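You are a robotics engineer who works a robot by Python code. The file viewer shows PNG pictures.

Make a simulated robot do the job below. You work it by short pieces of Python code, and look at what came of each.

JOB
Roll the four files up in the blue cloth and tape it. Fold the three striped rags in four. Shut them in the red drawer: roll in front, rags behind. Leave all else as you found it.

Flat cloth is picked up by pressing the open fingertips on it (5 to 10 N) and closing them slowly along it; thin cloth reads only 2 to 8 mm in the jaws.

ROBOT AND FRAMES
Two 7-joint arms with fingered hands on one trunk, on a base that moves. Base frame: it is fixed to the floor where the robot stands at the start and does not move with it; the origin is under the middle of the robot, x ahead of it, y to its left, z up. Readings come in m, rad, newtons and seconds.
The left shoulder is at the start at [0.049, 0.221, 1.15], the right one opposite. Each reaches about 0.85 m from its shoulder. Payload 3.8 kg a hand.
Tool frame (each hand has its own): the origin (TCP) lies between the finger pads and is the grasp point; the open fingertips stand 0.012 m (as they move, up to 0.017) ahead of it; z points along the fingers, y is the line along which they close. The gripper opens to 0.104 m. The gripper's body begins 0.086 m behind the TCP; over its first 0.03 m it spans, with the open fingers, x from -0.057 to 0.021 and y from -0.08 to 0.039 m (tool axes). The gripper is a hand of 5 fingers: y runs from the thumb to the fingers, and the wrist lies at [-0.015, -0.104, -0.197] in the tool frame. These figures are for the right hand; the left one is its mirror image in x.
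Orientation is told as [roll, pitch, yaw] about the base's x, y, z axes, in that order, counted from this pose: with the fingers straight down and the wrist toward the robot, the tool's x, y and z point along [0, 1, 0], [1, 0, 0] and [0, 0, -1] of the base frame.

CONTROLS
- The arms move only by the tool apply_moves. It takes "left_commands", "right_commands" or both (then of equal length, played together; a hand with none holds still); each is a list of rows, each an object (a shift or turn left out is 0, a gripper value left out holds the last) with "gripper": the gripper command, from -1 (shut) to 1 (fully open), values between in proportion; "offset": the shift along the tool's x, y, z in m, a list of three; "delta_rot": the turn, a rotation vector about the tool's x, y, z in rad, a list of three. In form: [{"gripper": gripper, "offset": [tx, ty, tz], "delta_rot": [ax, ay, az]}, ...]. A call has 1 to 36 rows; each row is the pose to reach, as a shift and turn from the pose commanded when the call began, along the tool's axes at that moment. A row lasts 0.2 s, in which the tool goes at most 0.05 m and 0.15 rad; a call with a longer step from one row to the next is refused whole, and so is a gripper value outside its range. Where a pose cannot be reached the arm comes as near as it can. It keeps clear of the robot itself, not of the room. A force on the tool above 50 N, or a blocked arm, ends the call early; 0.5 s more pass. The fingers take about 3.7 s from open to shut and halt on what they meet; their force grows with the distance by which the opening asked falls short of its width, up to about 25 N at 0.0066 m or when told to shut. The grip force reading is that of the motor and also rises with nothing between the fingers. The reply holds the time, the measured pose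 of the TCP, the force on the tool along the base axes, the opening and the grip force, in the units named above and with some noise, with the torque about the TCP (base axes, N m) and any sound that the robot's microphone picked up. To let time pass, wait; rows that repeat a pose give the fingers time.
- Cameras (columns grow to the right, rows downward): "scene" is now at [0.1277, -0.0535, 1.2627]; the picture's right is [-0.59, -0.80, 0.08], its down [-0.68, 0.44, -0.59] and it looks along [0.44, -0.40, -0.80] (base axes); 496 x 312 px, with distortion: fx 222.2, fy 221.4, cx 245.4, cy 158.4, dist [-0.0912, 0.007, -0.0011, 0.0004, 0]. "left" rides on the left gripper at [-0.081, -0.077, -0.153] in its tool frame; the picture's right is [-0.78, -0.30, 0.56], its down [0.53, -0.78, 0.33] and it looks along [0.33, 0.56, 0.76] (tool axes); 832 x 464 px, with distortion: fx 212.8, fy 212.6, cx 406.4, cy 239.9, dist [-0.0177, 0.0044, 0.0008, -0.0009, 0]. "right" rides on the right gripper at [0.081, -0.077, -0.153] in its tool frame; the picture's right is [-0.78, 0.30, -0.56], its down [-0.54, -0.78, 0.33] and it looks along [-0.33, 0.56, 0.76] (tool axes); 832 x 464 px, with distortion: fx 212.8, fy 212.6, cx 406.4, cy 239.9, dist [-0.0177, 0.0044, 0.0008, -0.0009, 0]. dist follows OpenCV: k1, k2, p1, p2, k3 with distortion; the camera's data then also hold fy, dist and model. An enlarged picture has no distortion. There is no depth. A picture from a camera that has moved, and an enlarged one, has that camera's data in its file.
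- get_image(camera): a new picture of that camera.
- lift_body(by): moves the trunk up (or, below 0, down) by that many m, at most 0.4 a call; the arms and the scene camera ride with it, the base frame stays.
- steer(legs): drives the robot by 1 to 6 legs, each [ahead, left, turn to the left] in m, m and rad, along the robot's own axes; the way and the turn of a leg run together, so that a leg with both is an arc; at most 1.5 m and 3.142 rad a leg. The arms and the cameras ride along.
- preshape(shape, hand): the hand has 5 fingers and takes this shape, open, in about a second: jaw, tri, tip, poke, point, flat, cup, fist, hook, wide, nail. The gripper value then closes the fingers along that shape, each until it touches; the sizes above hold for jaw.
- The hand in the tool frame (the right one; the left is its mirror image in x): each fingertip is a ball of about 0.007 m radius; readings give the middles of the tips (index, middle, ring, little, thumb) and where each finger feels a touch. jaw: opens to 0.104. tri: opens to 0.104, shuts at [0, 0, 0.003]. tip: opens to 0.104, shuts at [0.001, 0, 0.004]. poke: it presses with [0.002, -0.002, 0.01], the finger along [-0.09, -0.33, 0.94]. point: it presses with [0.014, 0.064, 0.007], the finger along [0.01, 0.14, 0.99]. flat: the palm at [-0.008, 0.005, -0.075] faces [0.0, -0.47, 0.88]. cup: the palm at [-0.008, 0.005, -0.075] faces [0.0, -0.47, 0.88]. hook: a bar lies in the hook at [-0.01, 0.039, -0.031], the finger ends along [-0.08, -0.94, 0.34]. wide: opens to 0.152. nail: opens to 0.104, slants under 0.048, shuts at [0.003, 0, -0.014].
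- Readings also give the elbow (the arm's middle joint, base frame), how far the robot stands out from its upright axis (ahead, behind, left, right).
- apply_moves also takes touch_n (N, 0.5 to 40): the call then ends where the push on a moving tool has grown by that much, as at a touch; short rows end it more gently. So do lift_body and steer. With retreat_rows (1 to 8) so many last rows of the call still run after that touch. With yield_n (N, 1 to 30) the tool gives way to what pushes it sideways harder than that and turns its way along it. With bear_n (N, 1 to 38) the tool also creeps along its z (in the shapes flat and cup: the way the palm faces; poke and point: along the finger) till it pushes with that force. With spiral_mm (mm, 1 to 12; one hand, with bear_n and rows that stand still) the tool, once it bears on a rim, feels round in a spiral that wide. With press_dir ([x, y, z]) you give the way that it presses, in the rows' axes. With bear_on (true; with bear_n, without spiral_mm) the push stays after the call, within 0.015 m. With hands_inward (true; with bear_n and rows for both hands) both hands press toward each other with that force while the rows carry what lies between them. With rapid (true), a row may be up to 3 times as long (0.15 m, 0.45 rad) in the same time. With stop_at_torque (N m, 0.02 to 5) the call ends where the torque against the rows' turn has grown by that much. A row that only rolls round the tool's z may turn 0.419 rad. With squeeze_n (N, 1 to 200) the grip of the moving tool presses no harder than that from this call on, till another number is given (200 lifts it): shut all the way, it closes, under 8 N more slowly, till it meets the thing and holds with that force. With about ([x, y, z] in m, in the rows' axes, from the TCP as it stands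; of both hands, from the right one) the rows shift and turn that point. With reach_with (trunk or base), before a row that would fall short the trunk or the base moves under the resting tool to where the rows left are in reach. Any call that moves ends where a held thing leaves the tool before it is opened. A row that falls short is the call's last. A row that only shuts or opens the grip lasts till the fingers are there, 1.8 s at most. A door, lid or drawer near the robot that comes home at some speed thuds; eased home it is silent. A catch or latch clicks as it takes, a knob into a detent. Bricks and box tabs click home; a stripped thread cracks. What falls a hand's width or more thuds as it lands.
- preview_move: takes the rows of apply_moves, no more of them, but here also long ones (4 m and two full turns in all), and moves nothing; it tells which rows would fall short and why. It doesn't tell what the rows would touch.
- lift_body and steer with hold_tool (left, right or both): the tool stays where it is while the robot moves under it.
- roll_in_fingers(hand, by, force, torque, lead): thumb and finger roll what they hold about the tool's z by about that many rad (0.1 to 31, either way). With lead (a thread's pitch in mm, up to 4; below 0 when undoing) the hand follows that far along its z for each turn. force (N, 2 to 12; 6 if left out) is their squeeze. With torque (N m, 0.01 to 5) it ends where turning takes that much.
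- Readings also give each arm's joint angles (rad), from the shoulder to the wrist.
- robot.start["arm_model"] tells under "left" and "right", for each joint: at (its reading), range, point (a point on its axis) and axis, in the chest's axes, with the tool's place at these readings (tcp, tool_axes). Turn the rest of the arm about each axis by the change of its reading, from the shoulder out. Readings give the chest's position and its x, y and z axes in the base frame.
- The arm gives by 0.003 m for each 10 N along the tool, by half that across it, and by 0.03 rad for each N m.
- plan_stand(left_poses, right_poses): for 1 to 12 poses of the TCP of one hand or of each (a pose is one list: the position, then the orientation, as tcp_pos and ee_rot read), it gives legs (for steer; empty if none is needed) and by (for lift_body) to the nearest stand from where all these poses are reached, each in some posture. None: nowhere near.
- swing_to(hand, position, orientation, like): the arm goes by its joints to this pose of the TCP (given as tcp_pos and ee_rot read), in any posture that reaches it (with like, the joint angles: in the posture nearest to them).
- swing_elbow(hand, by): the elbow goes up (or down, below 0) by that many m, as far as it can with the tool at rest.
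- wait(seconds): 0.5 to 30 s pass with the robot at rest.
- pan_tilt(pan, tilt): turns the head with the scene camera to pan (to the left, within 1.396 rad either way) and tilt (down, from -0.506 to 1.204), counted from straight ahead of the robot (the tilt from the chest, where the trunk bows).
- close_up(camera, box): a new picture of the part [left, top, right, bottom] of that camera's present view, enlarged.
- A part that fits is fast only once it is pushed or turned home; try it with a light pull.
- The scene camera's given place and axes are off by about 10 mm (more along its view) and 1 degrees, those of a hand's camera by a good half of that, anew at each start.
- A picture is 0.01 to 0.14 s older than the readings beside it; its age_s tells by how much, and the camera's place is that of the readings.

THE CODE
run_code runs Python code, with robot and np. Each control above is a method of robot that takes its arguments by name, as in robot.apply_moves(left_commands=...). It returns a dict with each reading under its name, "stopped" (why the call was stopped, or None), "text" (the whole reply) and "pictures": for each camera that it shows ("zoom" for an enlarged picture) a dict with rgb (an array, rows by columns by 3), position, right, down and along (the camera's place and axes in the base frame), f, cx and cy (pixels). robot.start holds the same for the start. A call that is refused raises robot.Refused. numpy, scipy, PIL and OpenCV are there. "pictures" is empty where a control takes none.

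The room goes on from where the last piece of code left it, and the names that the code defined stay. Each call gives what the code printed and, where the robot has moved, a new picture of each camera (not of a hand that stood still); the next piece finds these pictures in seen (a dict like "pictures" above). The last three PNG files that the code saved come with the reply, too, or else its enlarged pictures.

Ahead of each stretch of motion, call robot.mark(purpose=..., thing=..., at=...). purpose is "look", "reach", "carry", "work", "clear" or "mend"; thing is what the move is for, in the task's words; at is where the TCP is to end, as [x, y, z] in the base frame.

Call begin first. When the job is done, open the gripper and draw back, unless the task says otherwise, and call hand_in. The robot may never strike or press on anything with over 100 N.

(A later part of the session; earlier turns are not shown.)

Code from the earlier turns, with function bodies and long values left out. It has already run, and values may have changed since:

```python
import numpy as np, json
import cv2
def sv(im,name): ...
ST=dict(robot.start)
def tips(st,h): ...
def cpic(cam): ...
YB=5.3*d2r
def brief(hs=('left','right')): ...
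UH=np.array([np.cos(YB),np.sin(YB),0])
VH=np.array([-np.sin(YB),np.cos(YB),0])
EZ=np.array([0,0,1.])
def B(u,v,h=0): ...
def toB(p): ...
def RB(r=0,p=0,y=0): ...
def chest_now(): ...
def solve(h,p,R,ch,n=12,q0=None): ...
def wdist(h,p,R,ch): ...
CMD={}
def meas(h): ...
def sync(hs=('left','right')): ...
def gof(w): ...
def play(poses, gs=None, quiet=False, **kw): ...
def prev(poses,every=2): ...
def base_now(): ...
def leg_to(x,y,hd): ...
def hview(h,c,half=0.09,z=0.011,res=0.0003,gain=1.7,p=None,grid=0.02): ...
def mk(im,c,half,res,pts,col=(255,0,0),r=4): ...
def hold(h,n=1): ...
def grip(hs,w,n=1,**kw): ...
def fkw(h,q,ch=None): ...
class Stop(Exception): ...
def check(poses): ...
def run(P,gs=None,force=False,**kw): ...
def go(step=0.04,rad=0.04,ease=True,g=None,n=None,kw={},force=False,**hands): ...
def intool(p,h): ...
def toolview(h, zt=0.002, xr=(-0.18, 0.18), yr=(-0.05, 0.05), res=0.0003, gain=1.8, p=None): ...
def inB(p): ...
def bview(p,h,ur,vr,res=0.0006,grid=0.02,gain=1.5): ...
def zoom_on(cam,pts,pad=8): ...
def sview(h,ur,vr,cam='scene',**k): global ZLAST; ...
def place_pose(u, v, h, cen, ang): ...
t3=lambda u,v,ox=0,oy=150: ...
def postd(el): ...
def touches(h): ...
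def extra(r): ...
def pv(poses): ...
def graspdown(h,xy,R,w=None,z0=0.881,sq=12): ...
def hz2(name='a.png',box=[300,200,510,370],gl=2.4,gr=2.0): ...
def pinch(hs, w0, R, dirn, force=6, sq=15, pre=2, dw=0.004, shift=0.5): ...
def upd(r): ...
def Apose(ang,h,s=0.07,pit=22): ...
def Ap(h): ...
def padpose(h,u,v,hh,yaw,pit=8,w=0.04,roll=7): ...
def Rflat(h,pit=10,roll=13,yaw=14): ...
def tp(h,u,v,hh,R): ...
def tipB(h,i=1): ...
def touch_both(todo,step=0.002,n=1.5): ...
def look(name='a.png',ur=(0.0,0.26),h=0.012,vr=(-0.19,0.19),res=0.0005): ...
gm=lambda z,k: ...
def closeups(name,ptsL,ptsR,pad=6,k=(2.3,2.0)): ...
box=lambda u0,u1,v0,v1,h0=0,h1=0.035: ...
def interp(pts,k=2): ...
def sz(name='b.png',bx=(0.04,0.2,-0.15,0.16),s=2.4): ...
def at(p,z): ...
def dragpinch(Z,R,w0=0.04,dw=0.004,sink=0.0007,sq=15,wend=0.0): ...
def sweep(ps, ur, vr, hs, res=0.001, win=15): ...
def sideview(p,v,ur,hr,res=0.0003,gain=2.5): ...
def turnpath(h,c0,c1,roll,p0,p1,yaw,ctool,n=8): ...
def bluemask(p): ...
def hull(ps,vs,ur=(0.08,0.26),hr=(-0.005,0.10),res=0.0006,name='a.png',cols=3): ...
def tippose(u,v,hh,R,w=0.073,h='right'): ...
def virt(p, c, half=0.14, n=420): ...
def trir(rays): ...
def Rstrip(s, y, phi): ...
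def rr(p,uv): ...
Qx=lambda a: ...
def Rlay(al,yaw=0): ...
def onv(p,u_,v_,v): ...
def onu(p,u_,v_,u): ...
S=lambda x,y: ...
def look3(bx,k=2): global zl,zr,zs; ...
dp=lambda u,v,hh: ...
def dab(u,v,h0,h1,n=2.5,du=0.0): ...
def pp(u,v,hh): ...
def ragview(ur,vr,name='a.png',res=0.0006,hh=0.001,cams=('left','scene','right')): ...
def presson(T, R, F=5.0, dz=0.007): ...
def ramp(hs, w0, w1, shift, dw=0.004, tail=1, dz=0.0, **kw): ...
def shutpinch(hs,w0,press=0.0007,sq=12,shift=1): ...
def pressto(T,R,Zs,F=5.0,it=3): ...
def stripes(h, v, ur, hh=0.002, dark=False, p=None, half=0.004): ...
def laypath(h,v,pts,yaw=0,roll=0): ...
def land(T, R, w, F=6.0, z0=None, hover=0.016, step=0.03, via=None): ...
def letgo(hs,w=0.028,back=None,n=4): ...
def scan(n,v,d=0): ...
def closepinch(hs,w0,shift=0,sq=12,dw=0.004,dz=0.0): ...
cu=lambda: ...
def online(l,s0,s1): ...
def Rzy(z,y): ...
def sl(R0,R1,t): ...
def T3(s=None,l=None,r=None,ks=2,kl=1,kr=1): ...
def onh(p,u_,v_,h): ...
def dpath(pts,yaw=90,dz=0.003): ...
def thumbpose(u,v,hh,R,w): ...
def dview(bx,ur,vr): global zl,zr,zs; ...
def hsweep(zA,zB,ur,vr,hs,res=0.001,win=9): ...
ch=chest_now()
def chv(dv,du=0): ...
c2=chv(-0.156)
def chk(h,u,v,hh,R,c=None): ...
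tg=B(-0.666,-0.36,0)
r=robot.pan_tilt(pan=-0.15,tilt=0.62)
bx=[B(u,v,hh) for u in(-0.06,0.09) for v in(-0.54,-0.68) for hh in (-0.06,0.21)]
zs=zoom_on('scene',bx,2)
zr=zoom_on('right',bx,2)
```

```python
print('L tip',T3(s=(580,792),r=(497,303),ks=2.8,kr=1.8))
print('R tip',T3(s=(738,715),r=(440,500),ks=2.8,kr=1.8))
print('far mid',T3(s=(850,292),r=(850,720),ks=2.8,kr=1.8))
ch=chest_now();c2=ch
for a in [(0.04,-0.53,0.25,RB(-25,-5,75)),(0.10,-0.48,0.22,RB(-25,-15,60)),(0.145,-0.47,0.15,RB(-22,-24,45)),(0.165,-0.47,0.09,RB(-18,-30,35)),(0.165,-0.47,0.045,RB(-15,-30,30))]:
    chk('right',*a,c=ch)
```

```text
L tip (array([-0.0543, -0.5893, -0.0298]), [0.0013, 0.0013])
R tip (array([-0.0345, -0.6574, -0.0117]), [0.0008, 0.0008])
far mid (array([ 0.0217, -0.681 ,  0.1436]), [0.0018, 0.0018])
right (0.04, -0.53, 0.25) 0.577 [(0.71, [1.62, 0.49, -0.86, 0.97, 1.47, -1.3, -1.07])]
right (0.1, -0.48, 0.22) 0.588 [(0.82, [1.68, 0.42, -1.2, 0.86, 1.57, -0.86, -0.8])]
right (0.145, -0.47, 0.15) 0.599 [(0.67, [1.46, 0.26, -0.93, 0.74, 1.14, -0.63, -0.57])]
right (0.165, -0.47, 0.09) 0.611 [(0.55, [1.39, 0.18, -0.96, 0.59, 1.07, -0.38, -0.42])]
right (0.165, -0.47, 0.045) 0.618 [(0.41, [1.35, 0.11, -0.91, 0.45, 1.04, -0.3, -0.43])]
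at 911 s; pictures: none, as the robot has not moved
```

```python
robot.mark(purpose='mend',thing='gray striped rag: lay it out with two corners at the bench edge',at=B(0.15,-0.46,0.12).tolist())
r=go(step=0.022,rad=0.02,right=[(B(0.012,-0.56,0.235),RB(-26,-2,85)),(B(0.015,-0.485,0.242),RB(-26,-4,83)),(B(0.05,-0.46,0.228),RB(-26,-8,78)),(B(0.10,-0.458,0.192),RB(-25,-16,62)),(B(0.145,-0.458,0.14),RB(-22,-24,45))])
brief(['right'])
bx=[B(u,v,hh) for u in(-0.06,0.15) for v in(-0.36,-0.58) for hh in (0,0.12)]
look3(bx)
```

```text
t=916.2 stop=None
 R p=[0.604, -0.6177, 0.9987] rpy=[-22.2 -23.8  50.4] F=[-0.3, 0.0, -0.6] open=0.0005 gf=8.6 elb=[ 0.14 -0.83  1.09] q=[ 1.44  0.22 -0.92  0.71  1.1  -0.62 -0.57]
at 916 s; pictures: scene, right, a.png, b.png
```

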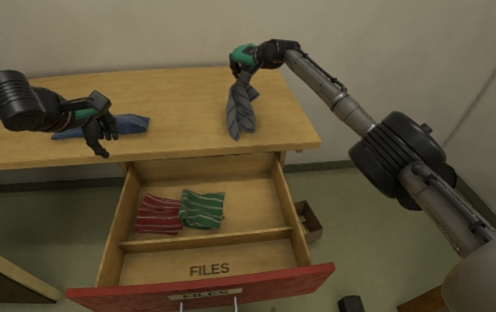

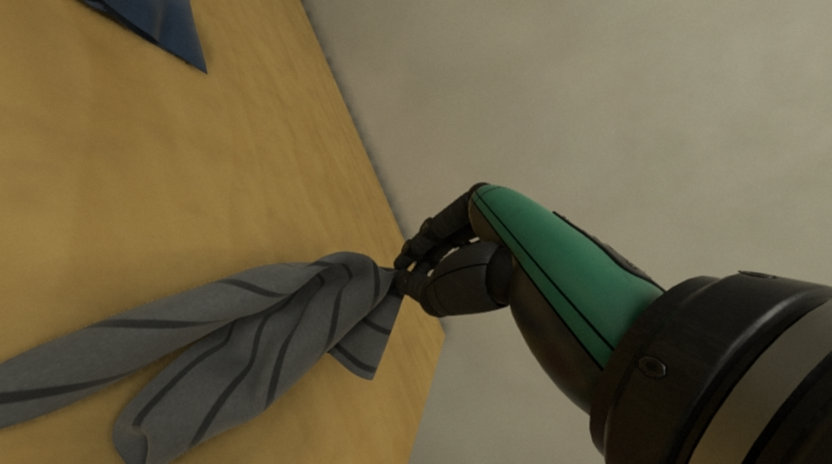

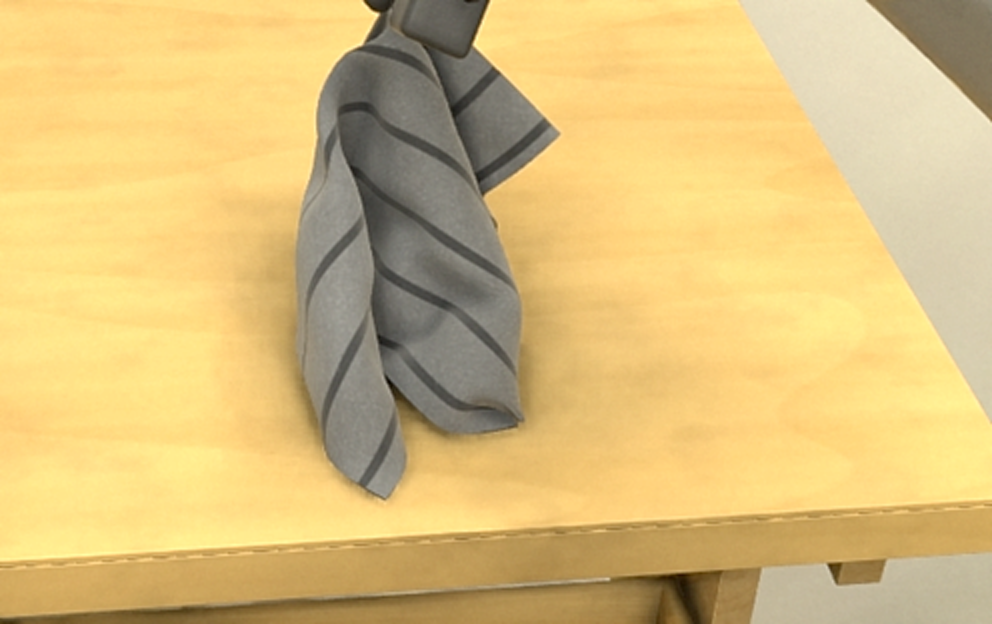

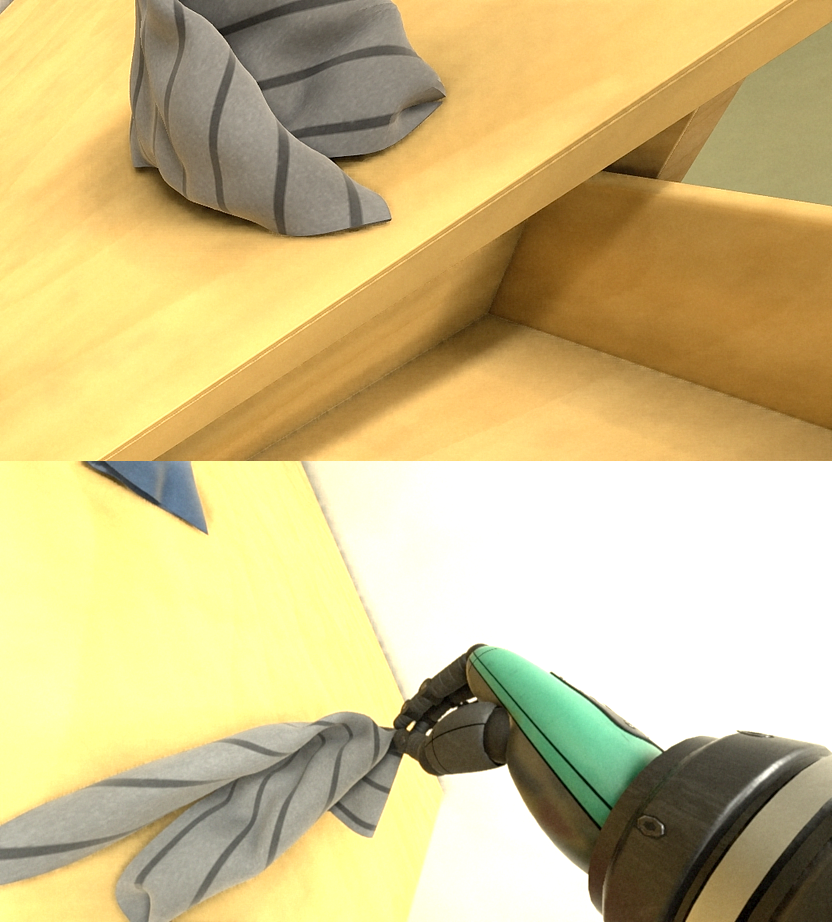

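```python
print('L tip',T3(s=(388,499),l=(391,221)))
print('R tip',T3(s=(523,422),l=(445,97)))
print('L stripe8 side',T3(s=(362,485),l=(355,229)))
print('L stripe7 side',T3(s=(325,425),l=(281,235)))
bx=[B(u,v,hh) for u in(-0.04,0.08) for v in(-0.40,-0.54) for hh in (0,0.04)]
zs=zoom_on('scene',bx,2);zl=zoom_on('left',bx,2)
sv(cv2.resize(gm(zs,2.0),None,fx=2,fy=2,interpolation=cv2.INTER_CUBIC),'a.png');sv(gm(zl,2.6),'b.png')
sv(np.hstack([bview(z,0.004,(-0.05,0.10),(-0.56,-0.38),res=0.0003,gain=2.2) for z in (zl,zs)]),'c.png')
```

```text
L tip (array([-0.0048, -0.4374, -0.0032]), [0.0016, 0.0016])
R tip (array([ 0.04  , -0.4989, -0.0016]), [0.0012, 0.0012])
L stripe8 side (array([ 0.0026, -0.4277, -0.0014]), [0.0016, 0.0016])
L stripe7 side (array([ 0.0305, -0.4139,  0.0032]), [0.0058, 0.0058])
at 916 s; pictures: a.png, b.png, c.png
```

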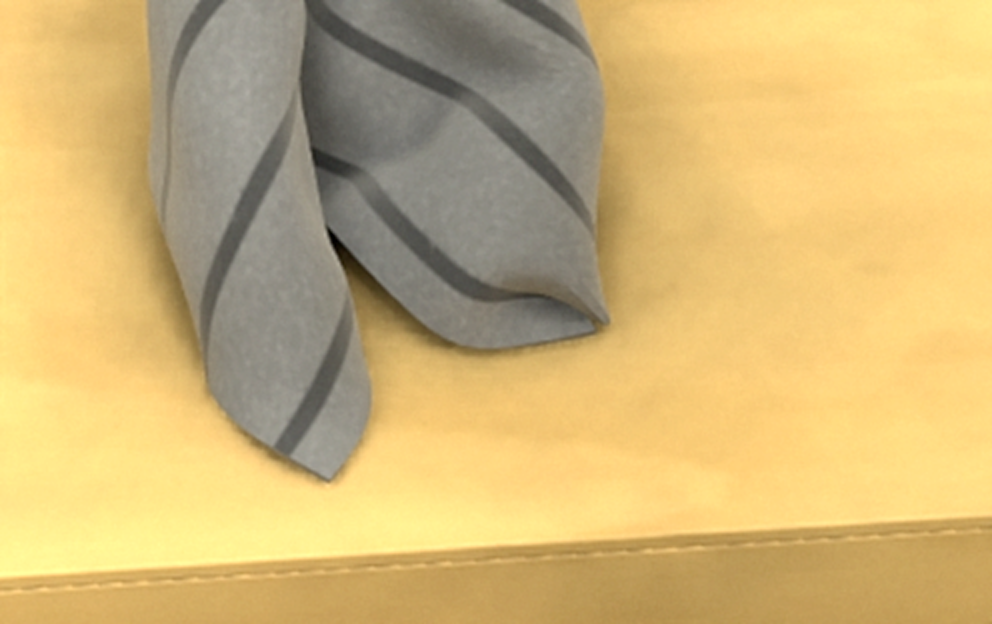

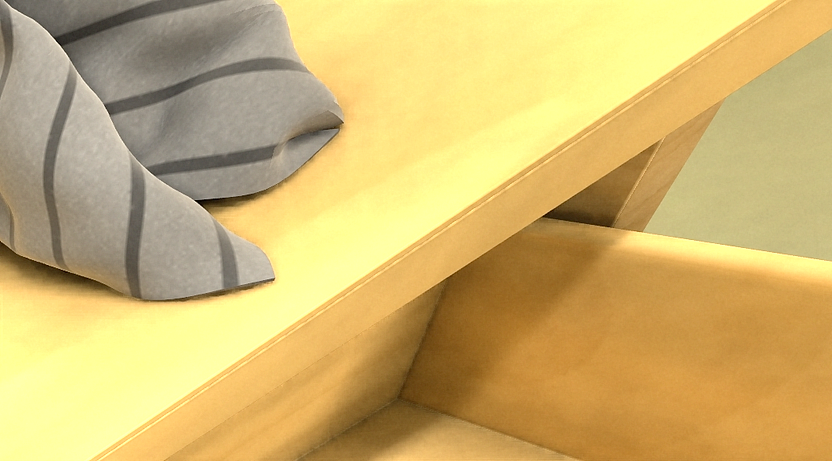

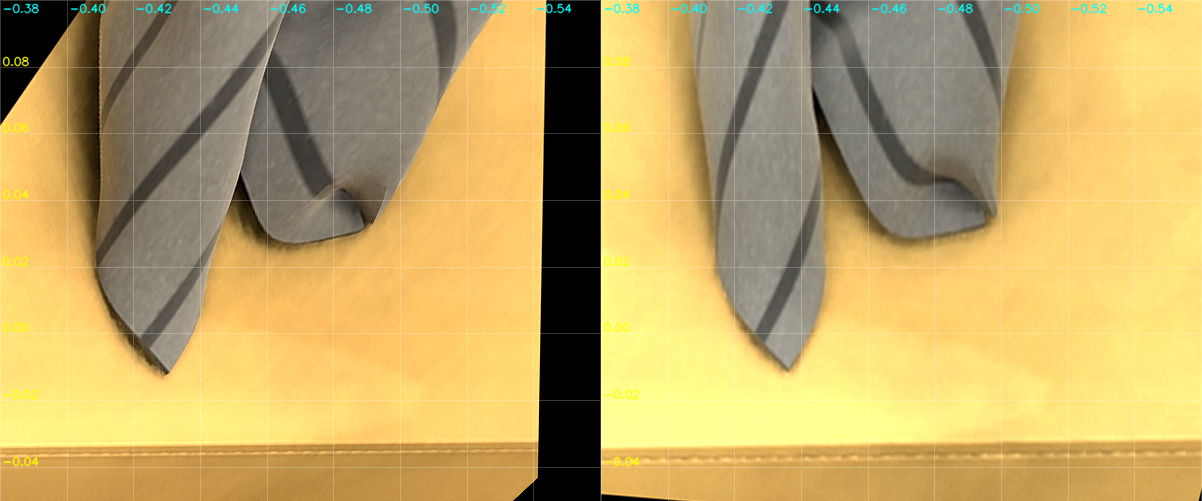

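```python
robot.mark(purpose='mend',thing='gray striped rag: set it down on the bench',at=B(0.165,-0.462,0.045).tolist())
r=go(step=0.018,rad=0.02,right=[(B(0.16,-0.46,0.095),RB(-18,-30,35)),(B(0.166,-0.462,0.05),RB(-14,-33,28))])
p,R=CMD['right']
r=run({'right':[(p,R)]*2+[(p+EZ*0.004*k,R) for k in range(1,5)]},{'right':[gof(0.025)]*6})
robot.mark(purpose='reach',thing='gray striped rag: its left near corner',at=B(-0.03,-0.43,0.04).tolist())
r=go(step=0.035,rad=0.03,right=[(B(0.16,-0.475,0.115),RB(-10,-30,24)),(B(0.07,-0.57,0.13),RB(-3,-28,10)),(B(0.02,-0.64,0.10),RB(0,-30,5))],
     left=[(B(-0.115,-0.2,0.10),RB(0,-15,2)),(B(-0.08,-0.32,0.075),RB(0,-27,7)),(B(-0.045,-0.415,0.04),RB(0,-35,12))],g={'left':0.06,'right':0.06})
brief()
bx=[B(u,v,hh) for u in(-0.06,0.17) for v in(-0.36,-0.56) for hh in (0,0.04)]
look3(bx)
sv(np.hstack([bview(z,0.002,(-0.06,0.14),(-0.56,-0.36),res=0.0004,gain=2.2) for z in (zl,zs,zr)]),'c.png')
```

```text
t=923.0 stop=None
 L p=[0.4087, -0.5931, 0.8976] rpy=[  0.1 -35.   17.2] F=[0.0, -0.2, 0.8] open=0.0581 gf=0.1 elb=[ 0.1  -0.34  1.1 ] q=[ 1.56  0.1  -1.85  1.45  0.2  -1.51  1.87]
 R p=[0.4955, -0.8107, 0.9588] rpy=[  0.  -30.   10.4] F=[-0.1, 0.1, -0.4] open=0.0609 gf=0.0 elb=[ 0.03 -1.01  1.02] q=[ 0.87  0.86 -0.64  1.64  0.54 -0.74  0.56]
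at 923 s; pictures: scene, right, left, a.png, b.png, c.png
```

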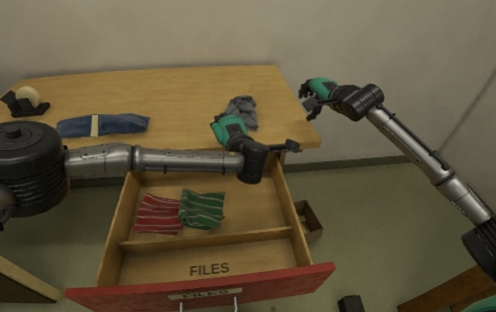

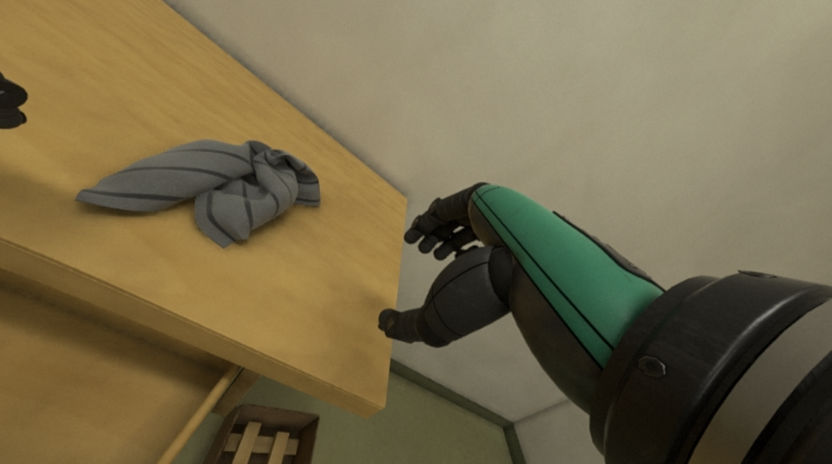

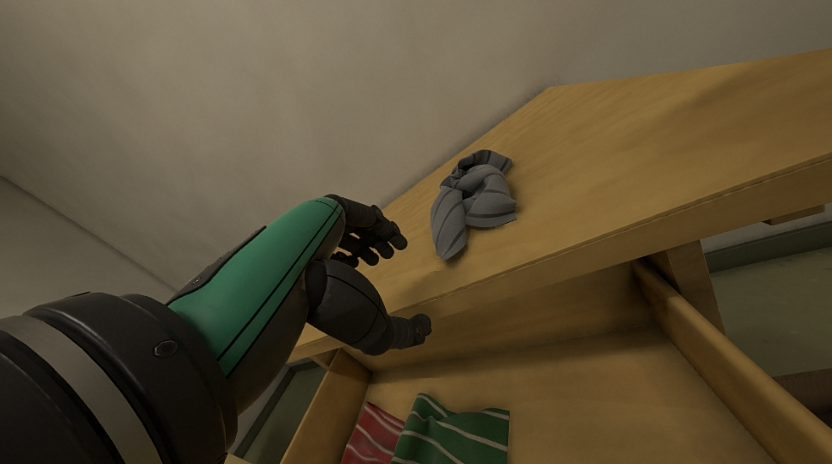

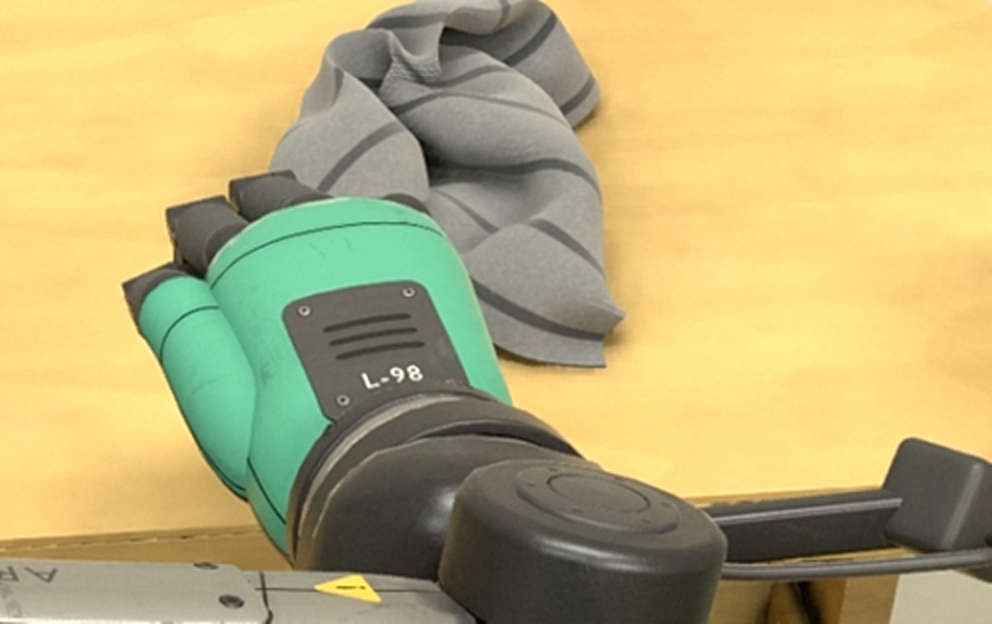

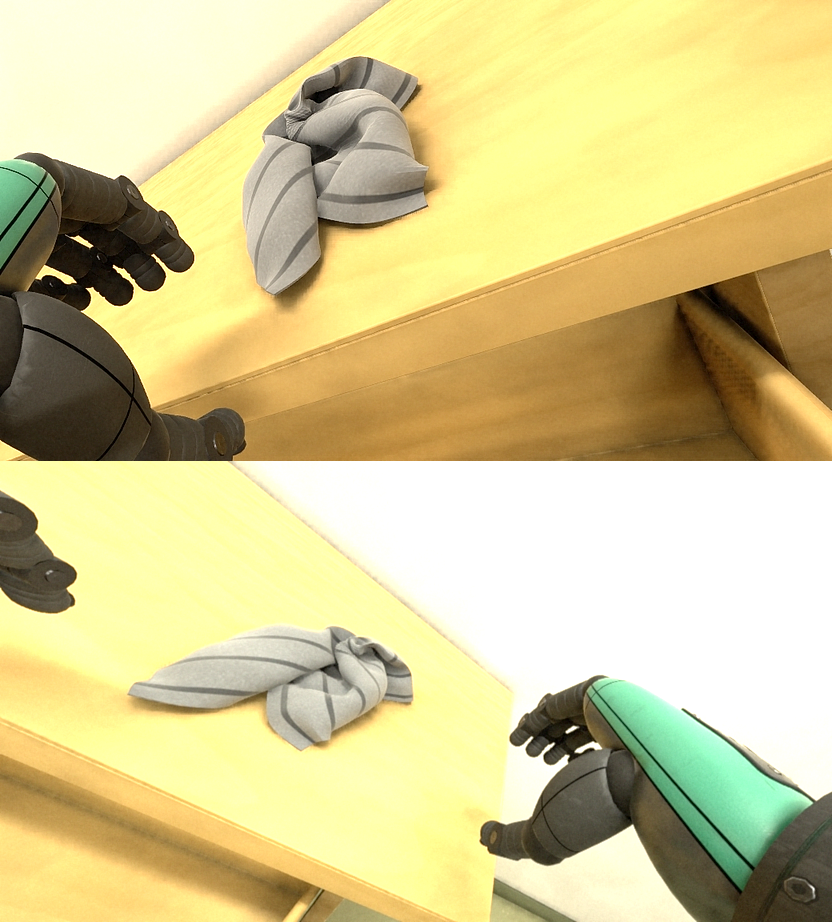

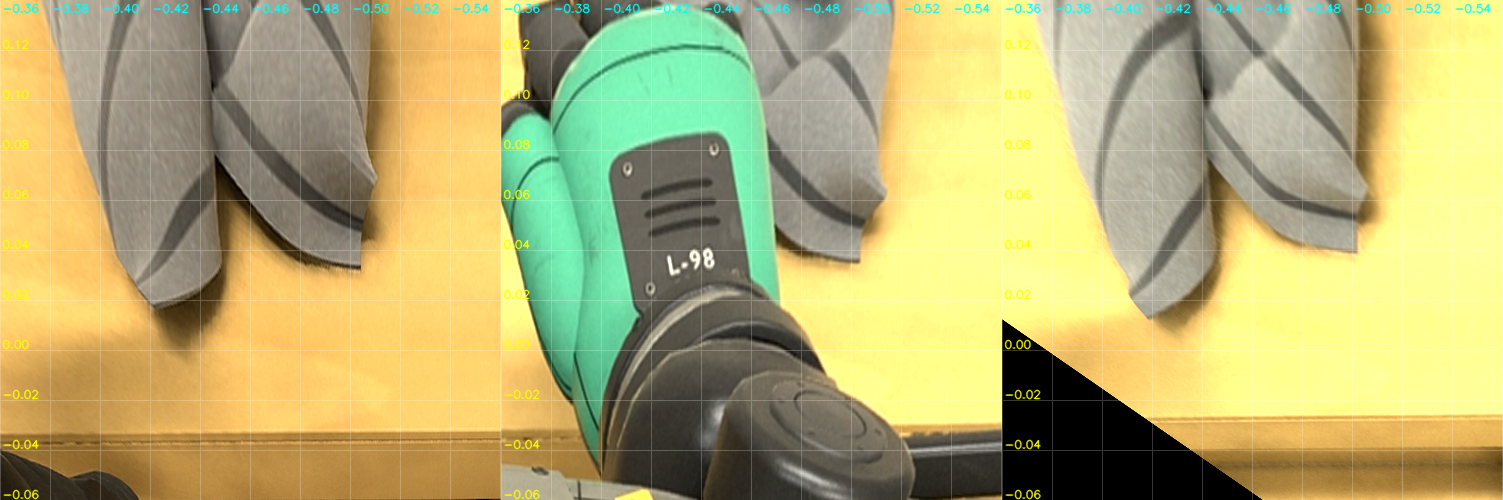

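```python
print('L tip',T3(l=(273,293),r=(128,235)))
print('R tip',T3(s=(605,367),l=(427,207),r=(302,290)))
print('R bump',T3(s=(624,316),l=(428,168),r=(331,276)))
bx=[B(u,v,hh) for u in(-0.02,0.07) for v in(-0.40,-0.47) for hh in (0,0.03)]
zl=zoom_on('left',bx,2);zr=zoom_on('right',bx,2)
sv(np.vstack([gm(zl,2.6),gm(zr,2.4)]),'b.png')
print(np.round([toB(t) for t in tips(ST,'left')],4))
```

```text
L tip (array([ 0.0053, -0.4275,  0.0107]), [0.0004, 0.0004])
R tip (array([ 0.0398, -0.5031, -0.0011]), [0.0014, 0.0014, 0.0022])
R bump (array([ 0.0565, -0.5108,  0.0086]), [0.0029, 0.0012, 0.004])
[[-0.0129 -0.4127  0.0579]
 [-0.0155 -0.3964  0.0577]
 [-0.021  -0.3804  0.0614]
 [-0.0294 -0.3663  0.0727]
 [-0.0749 -0.4204  0.0163]]
at 923 s; pictures: b.png
```

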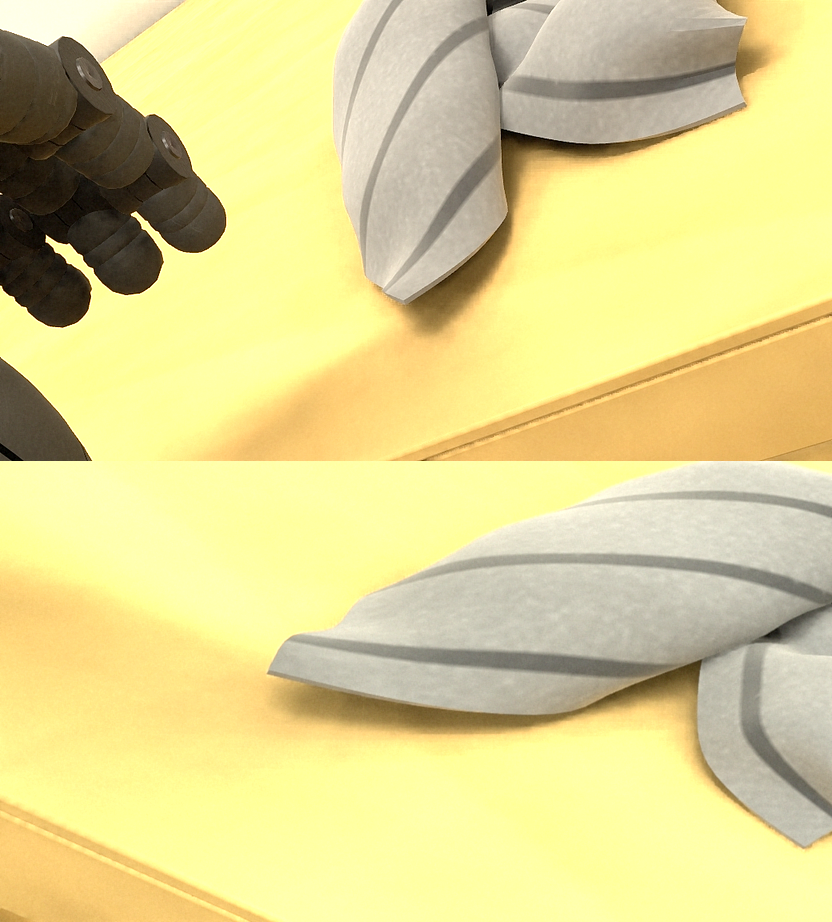

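```python
robot.mark(purpose='reach',thing='gray striped rag: its left near corner',at=B(0.03,-0.43,0.02).tolist())
RL=RB(0,-37,12);w=0.032
r=go(step=0.015,left=[thumbpose(-0.04,-0.44,0.017,RL,0.045),thumbpose(-0.014,-0.439,0.0085,RL,w)],g={'left':w})
r=go(step=0.006,left=[thumbpose(0.022,-0.431,0.008,RL,w)],kw=dict(touch_n=6))
brief(['left']);print(np.round([toB(t) for t in tips(ST,'left')],4))
bx=[B(u,v,hh) for u in(-0.03,0.09) for v in(-0.39,-0.48) for hh in (0,0.04)]
zl=zoom_on('left',bx,2);zr=zoom_on('right',bx,2)
sv(np.vstack([gm(zl,2.6),gm(zr,2.4)]),'b.png')
```

```text
t=926.9 stop=None
 L p=[0.494, -0.597, 0.8827] rpy=[ -0.1 -36.8  17.4] F=[-1.0, -0.2, 3.9] open=0.0315 gf=0.0 elb=[ 0.09 -0.4   1.05] q=[ 1.37 -0.07 -1.61  0.94 -0.04 -1.22  1.69]
[[ 0.0603 -0.4271  0.0347]
 [ 0.0576 -0.4112  0.0358]
 [ 0.0511 -0.3938  0.0394]
 [ 0.0438 -0.3824  0.0498]
 [ 0.0234 -0.4293  0.0085]]
at 927 s; pictures: scene, left, b.png
```

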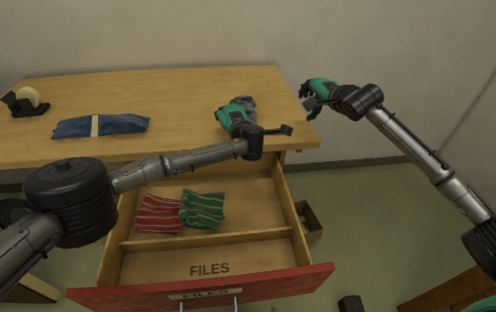

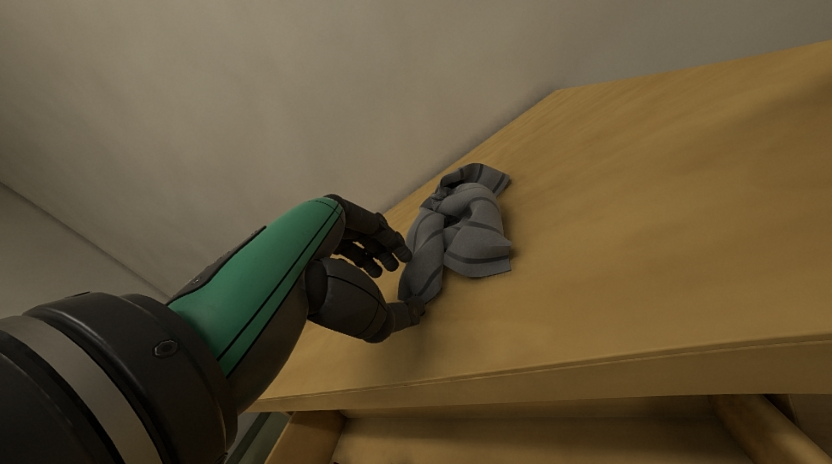

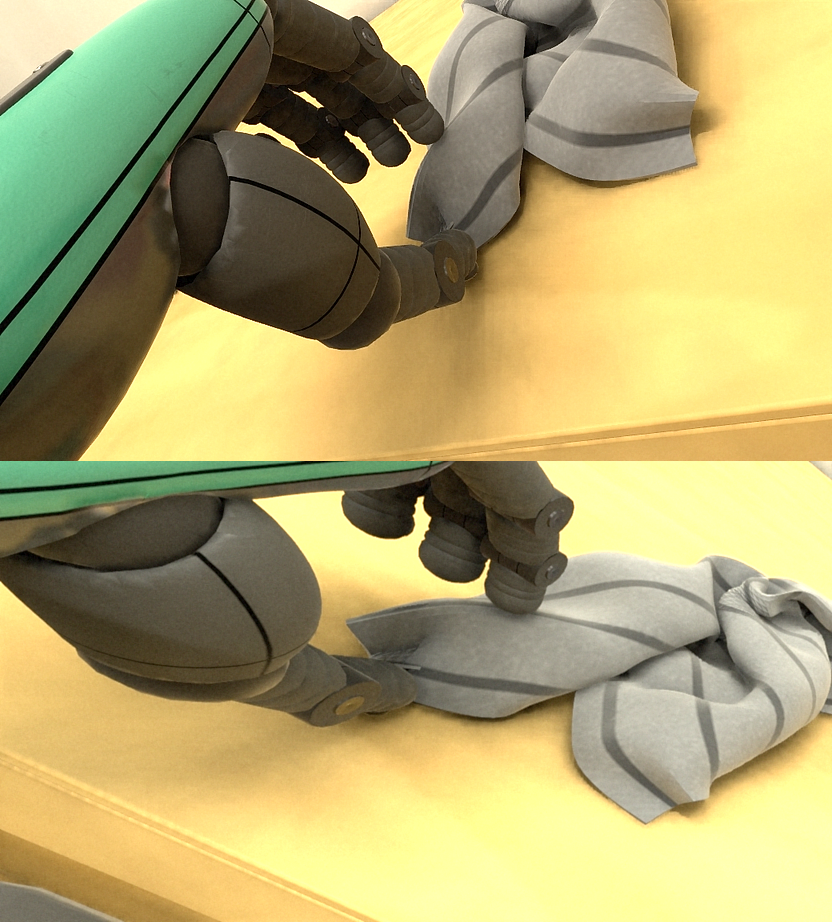

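```python
robot.mark(purpose='mend',thing='gray striped rag: pinch its left near corner',at=B(0.03,-0.43,0.015).tolist())
ws=[0.032,0.032,0.029,0.025,0.021,0.017,0.013,0.009,0.005,0.002,0,0]
ps=[-32,-27,-24,-24,-25,-27,-29,-31,-33,-34,-34,-34]
P=[thumbpose(0.024,-0.429,0.0085,RB(0,p,12),max(w,0.003)) for w,p in zip(ws,ps)]
r=run({'left':P},{'left':[gof(w) for w in ws]},squeeze_n=10)
brief(['left'])
p,R=CMD['left']
r=go(step=0.012,left=[(p+EZ*0.03-UH*0.01+VH*0.01,R)]);brief(['left'])
bx=[B(u,v,hh) for u in(-0.03,0.09) for v in(-0.39,-0.48) for hh in (0,0.06)]
zl=zoom_on('left',bx,2);zr=zoom_on('right',bx,2)
sv(np.vstack([gm(zl,2.6),gm(zr,2.4)]),'b.png')
```

```text
> left_mean force: [0.02, -0.13, 0.79]
  > right_mean force: [-0.24, 0.02, -0.51]
t=930.2 stop=None
 L p=[0.4856, -0.5981, 0.8738] rpy=[  0.1 -33.9  17.3] F=[-0.1, -0.2, 0.8] open=0.0027 gf=10.1 elb=[ 0.09 -0.39  1.05] q=[ 1.35 -0.06 -1.57  0.97 -0.02 -1.23  1.66]
  > stopped in row 3 (left hand): the held thing left the tool; the commanded pose is now the measured one
t=931.2 stop=stopped in row 3 (left hand): the held thing left the tool; the commanded pose is now the measured one
 L p=[0.4745, -0.5887, 0.9028] rpy=[  0.1 -33.9  17.3] F=[0.0, -0.4, 0.7] open=0.0000 gf=9.4 elb=[ 0.09 -0.37  1.06] q=[ 1.4   0.03 -1.57  1.14  0.02 -1.32  1.62]
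at 931 s; pictures: scene, left, b.png
```

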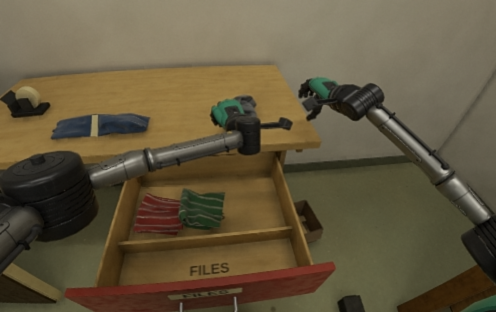

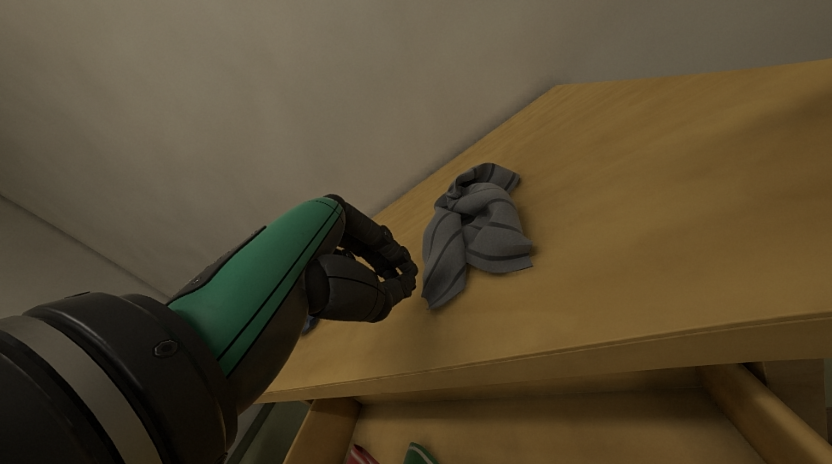

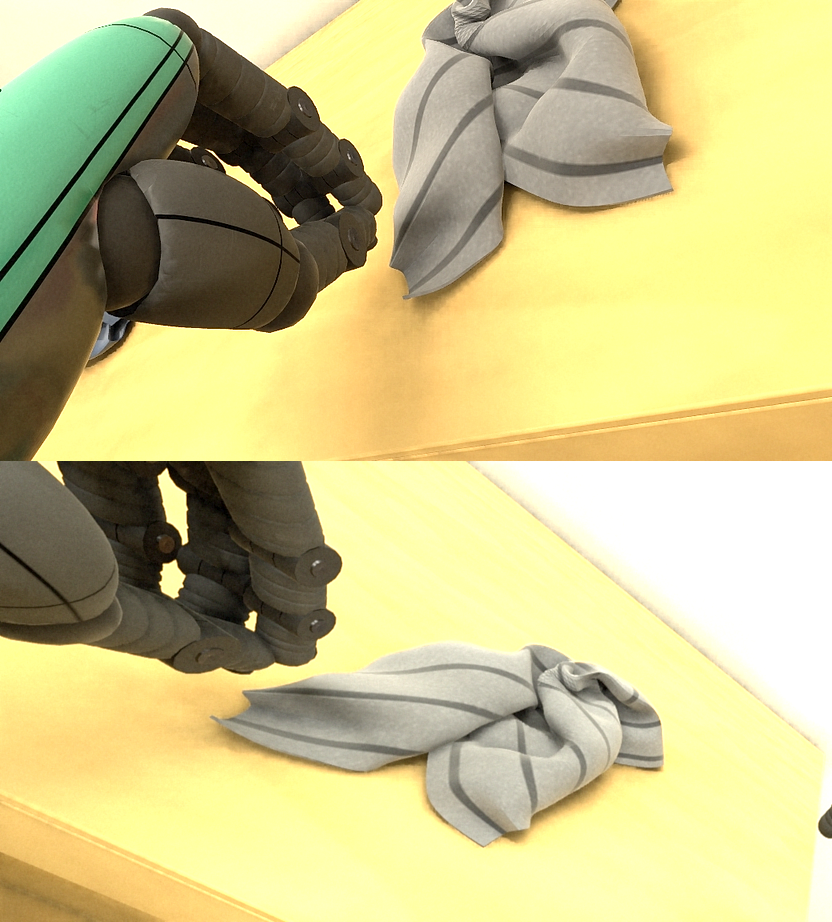

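```python
print('L tip',T3(l=(405,298),r=(212,256)))
print('bump',T3(l=(391,264),r=(245,231)))
print('hem pt',T3(l=(503,243),r=(365,310)))
sv(np.hstack([bview(z,0.010,(-0.03,0.12),(-0.53,-0.38),res=0.0003,gain=2.2) for z in (cpic('left'),zl,zr)][1:]),'c.png')
```

```text
L tip (array([ 0.0396, -0.3903, -0.0124]), [0.0017, 0.0017])
bump (array([ 0.0527, -0.3867, -0.004 ]), [0.0013, 0.0013])
hem pt (array([ 0.0564, -0.4347, -0.0154]), [0.0024, 0.0024])
at 931 s; pictures: c.png
```

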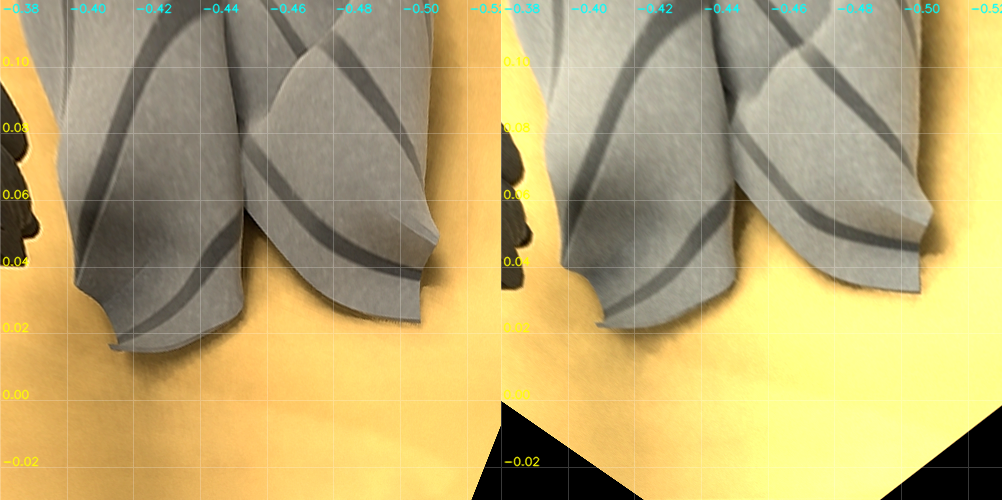

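```python
robot.mark(purpose='mend',thing='gray striped rag: pinch its left near corner again',at=B(0.03,-0.426,0.011).tolist())
RL=RB(0,-4,8)
Zs=land({'left':(0.036,-0.426)},{'left':RL},0.044,F=6.0,hover=0.024,via={'left':[(B(0.025,-0.422,0.05),RB(0,-18,10))]})
bx=[B(u,v,hh) for u in(-0.03,0.09) for v in(-0.39,-0.48) for hh in (0,0.05)]
zl=zoom_on('left',bx,2);zr=zoom_on('right',bx,2)
sv(np.vstack([gm(zl,2.6),gm(zr,2.4)]),'b.png')
```

```text
> stopped in row 10 (left hand): the force on the tool changed by as much as was asked; the commanded pose now lies on the row's line, as far along as the tool got
{'left': 1.9} {'left': np.float64(0.8708)}
{'left': 4.8} {'left': np.float64(0.8686)}
{'left': 4.9} {'left': np.float64(0.868)}
t=937.4 stop=None
 L p=[0.49, -0.5977, 0.8697] rpy=[ 0.2 -3.7 13.1] F=[-0.9, -0.1, 5.8] open=0.0449 gf=0.0 elb=[ 0.1  -0.44  1.1 ] q=[ 1.5  -0.21 -1.43  0.53  0.7  -1.07  1.06]
[None, None, None, None, [-0.0042, -0.0323, 0.0107]] [[0.0653, -0.4278, 0.0095], [0.0627, -0.4119, 0.0089], [0.0615, -0.3949, 0.014], [0.0058, -0.4303, 0.0082]]
at 937 s; pictures: scene, left, b.png
```

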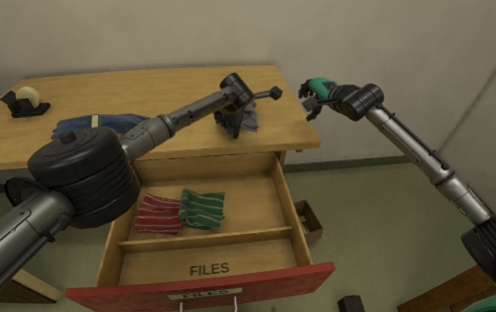

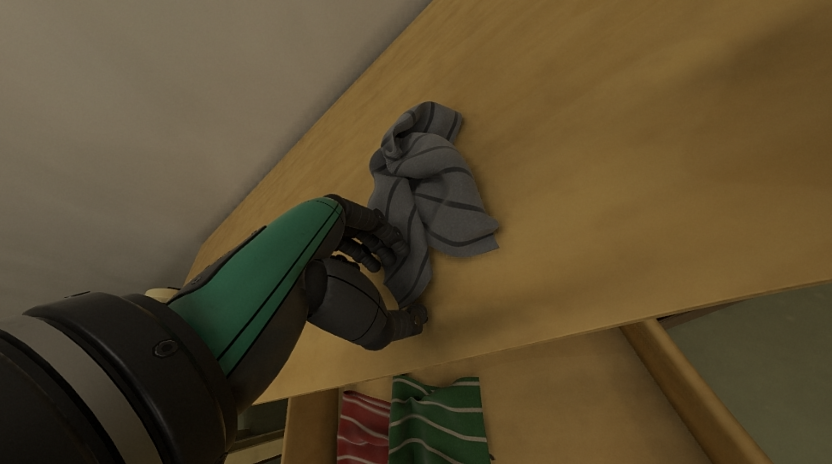

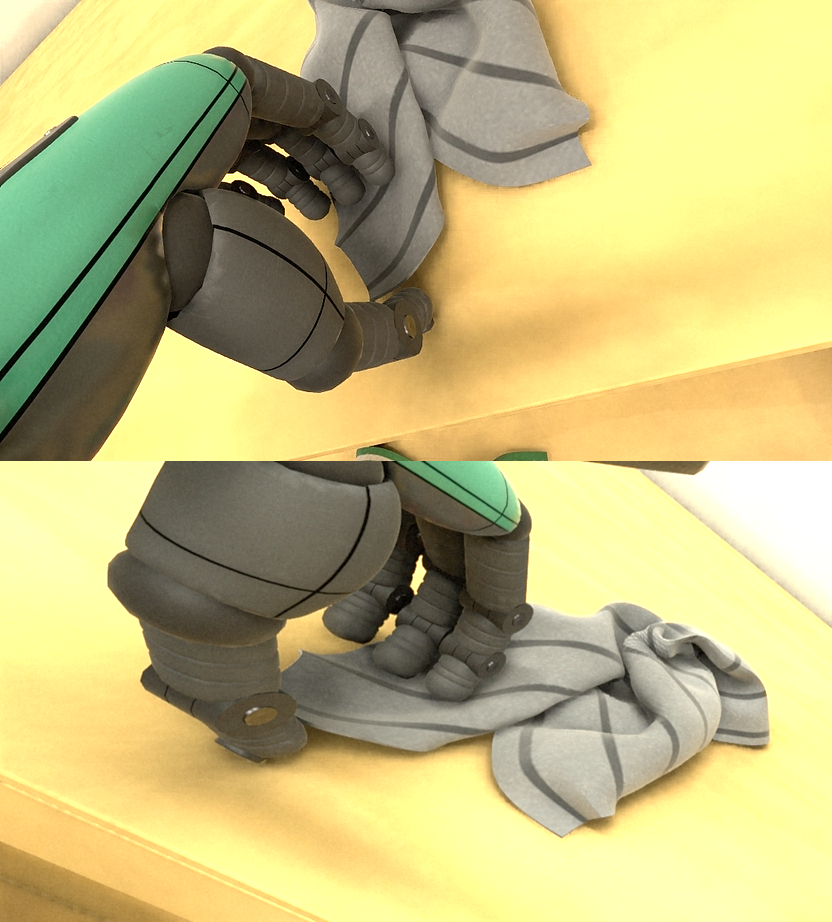

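```python
p,R=CMD['left'];RL=RB(0,-1,8)
play({'left':[(p-EZ*0.0012,RL)]*2});CMD['left']=(p-EZ*0.0012,RL)
closepinch(['left'],0.044,shift=0.6,sq=12,dz=-0.0005)
p,R=CMD['left']
r=go(step=0.010,left=[(p+EZ*0.03-UH*0.005+VH*0.005,R)]);brief(['left'])
bx=[B(u,v,hh) for u in(-0.03,0.09) for v in(-0.39,-0.48) for hh in (0,0.07)]
zl=zoom_on('left',bx,2);zr=zoom_on('right',bx,2)
sv(np.vstack([gm(zl,2.6),gm(zr,2.4)]),'b.png')
```

```text
> left_mean force: [0.6, -0.09, 5.14]
  > right_mean force: [-0.36, -0.03, -0.48]
t=941.1 stop=None
 L p=[0.4805, -0.5993, 0.8676] rpy=[ 0.  -1.2 13.2] F=[0.5, 0.1, 5.2] open=0.0104 gf=12.2 elb=[ 0.1  -0.43  1.09] q=[ 1.49 -0.19 -1.41  0.57  0.72 -1.11  1.05]
None [[-0.0052, 0.0099, 0.0027], [0.0111, 0.0105, 0.0028], [-0.0026, -0.0045, -0.0004]]
t=942.7 stop=None
 L p=[0.4747, -0.5954, 0.8954] rpy=[ 0.  -1.  13.2] F=[0.0, -0.3, 0.7] open=0.0075 gf=11.2 elb=[ 0.1  -0.41  1.11] q=[ 1.55 -0.11 -1.47  0.72  0.8  -1.18  1.09]
at 943 s; pictures: scene, left, b.png
```

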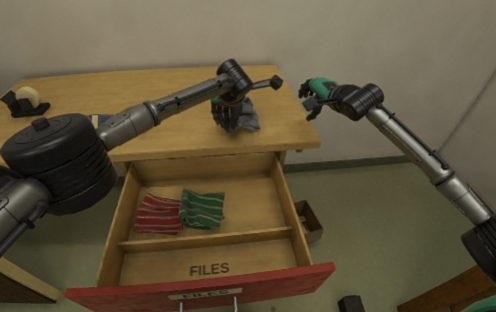

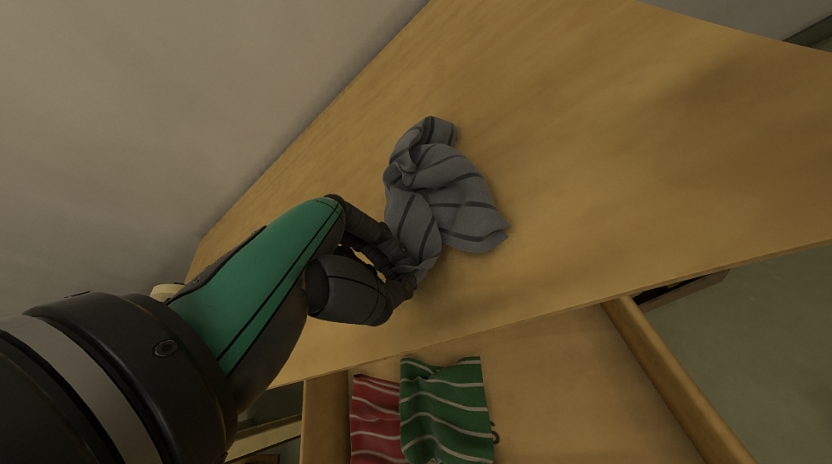

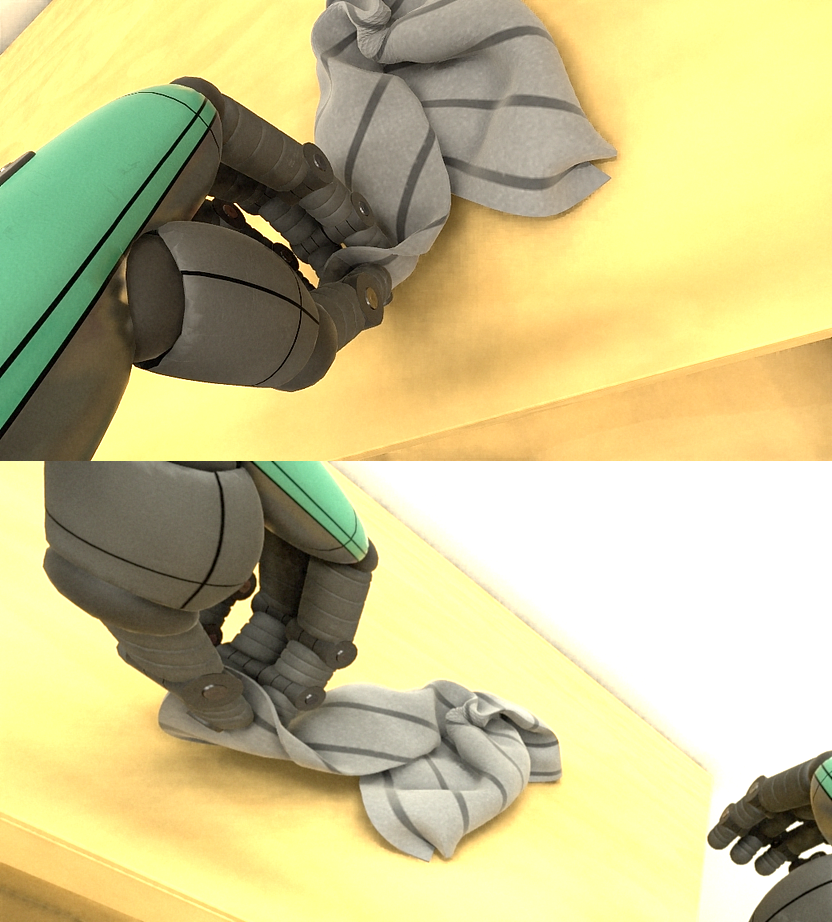

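```python
robot.mark(purpose='reach',thing='gray striped rag: its right near corner',at=B(0.02,-0.52,0.06).tolist())
r=go(step=0.018,rad=0.02,left=[(B(0.022,-0.36,0.05),RB(0,-8,0)),(B(0.03,-0.295,0.05),RB(-4,-14,-14))],right=[(B(0.02,-0.59,0.09),RB(0,-20,5)),(B(0.02,-0.535,0.07),RB(0,-10,5))],g={'right':0.044})
brief()
bx=[B(u,v,hh) for u in(-0.03,0.17) for v in(-0.28,-0.54) for hh in (0,0.05)]
look3(bx)
sv(np.hstack([bview(z,0.003,(-0.05,0.18),(-0.56,-0.28),res=0.0005,gain=2.2) for z in (zl,zs,zr)]),'c.png')
```

```text
t=945.6 stop=None
 L p=[0.4734, -0.4676, 0.9073] rpy=[ -4.  -14.   -8.6] F=[-0.1, -0.3, 0.8] open=0.0043 gf=11.5 elb=[ 0.06 -0.23  1.09] q=[ 1.48  0.53 -1.45  1.34  0.83 -0.78  0.82]
 R p=[0.4865, -0.7053, 0.9297] rpy=[  0.  -10.2  10.4] F=[-0.1, -0.4, -0.6] open=0.0439 gf=0.0 elb=[ 0.09 -0.93  1.02] q=[ 1.1   0.55 -0.78  1.44  0.59 -1.16  0.52]
at 946 s; pictures: scene, right, left, a.png, b.png, c.png
```

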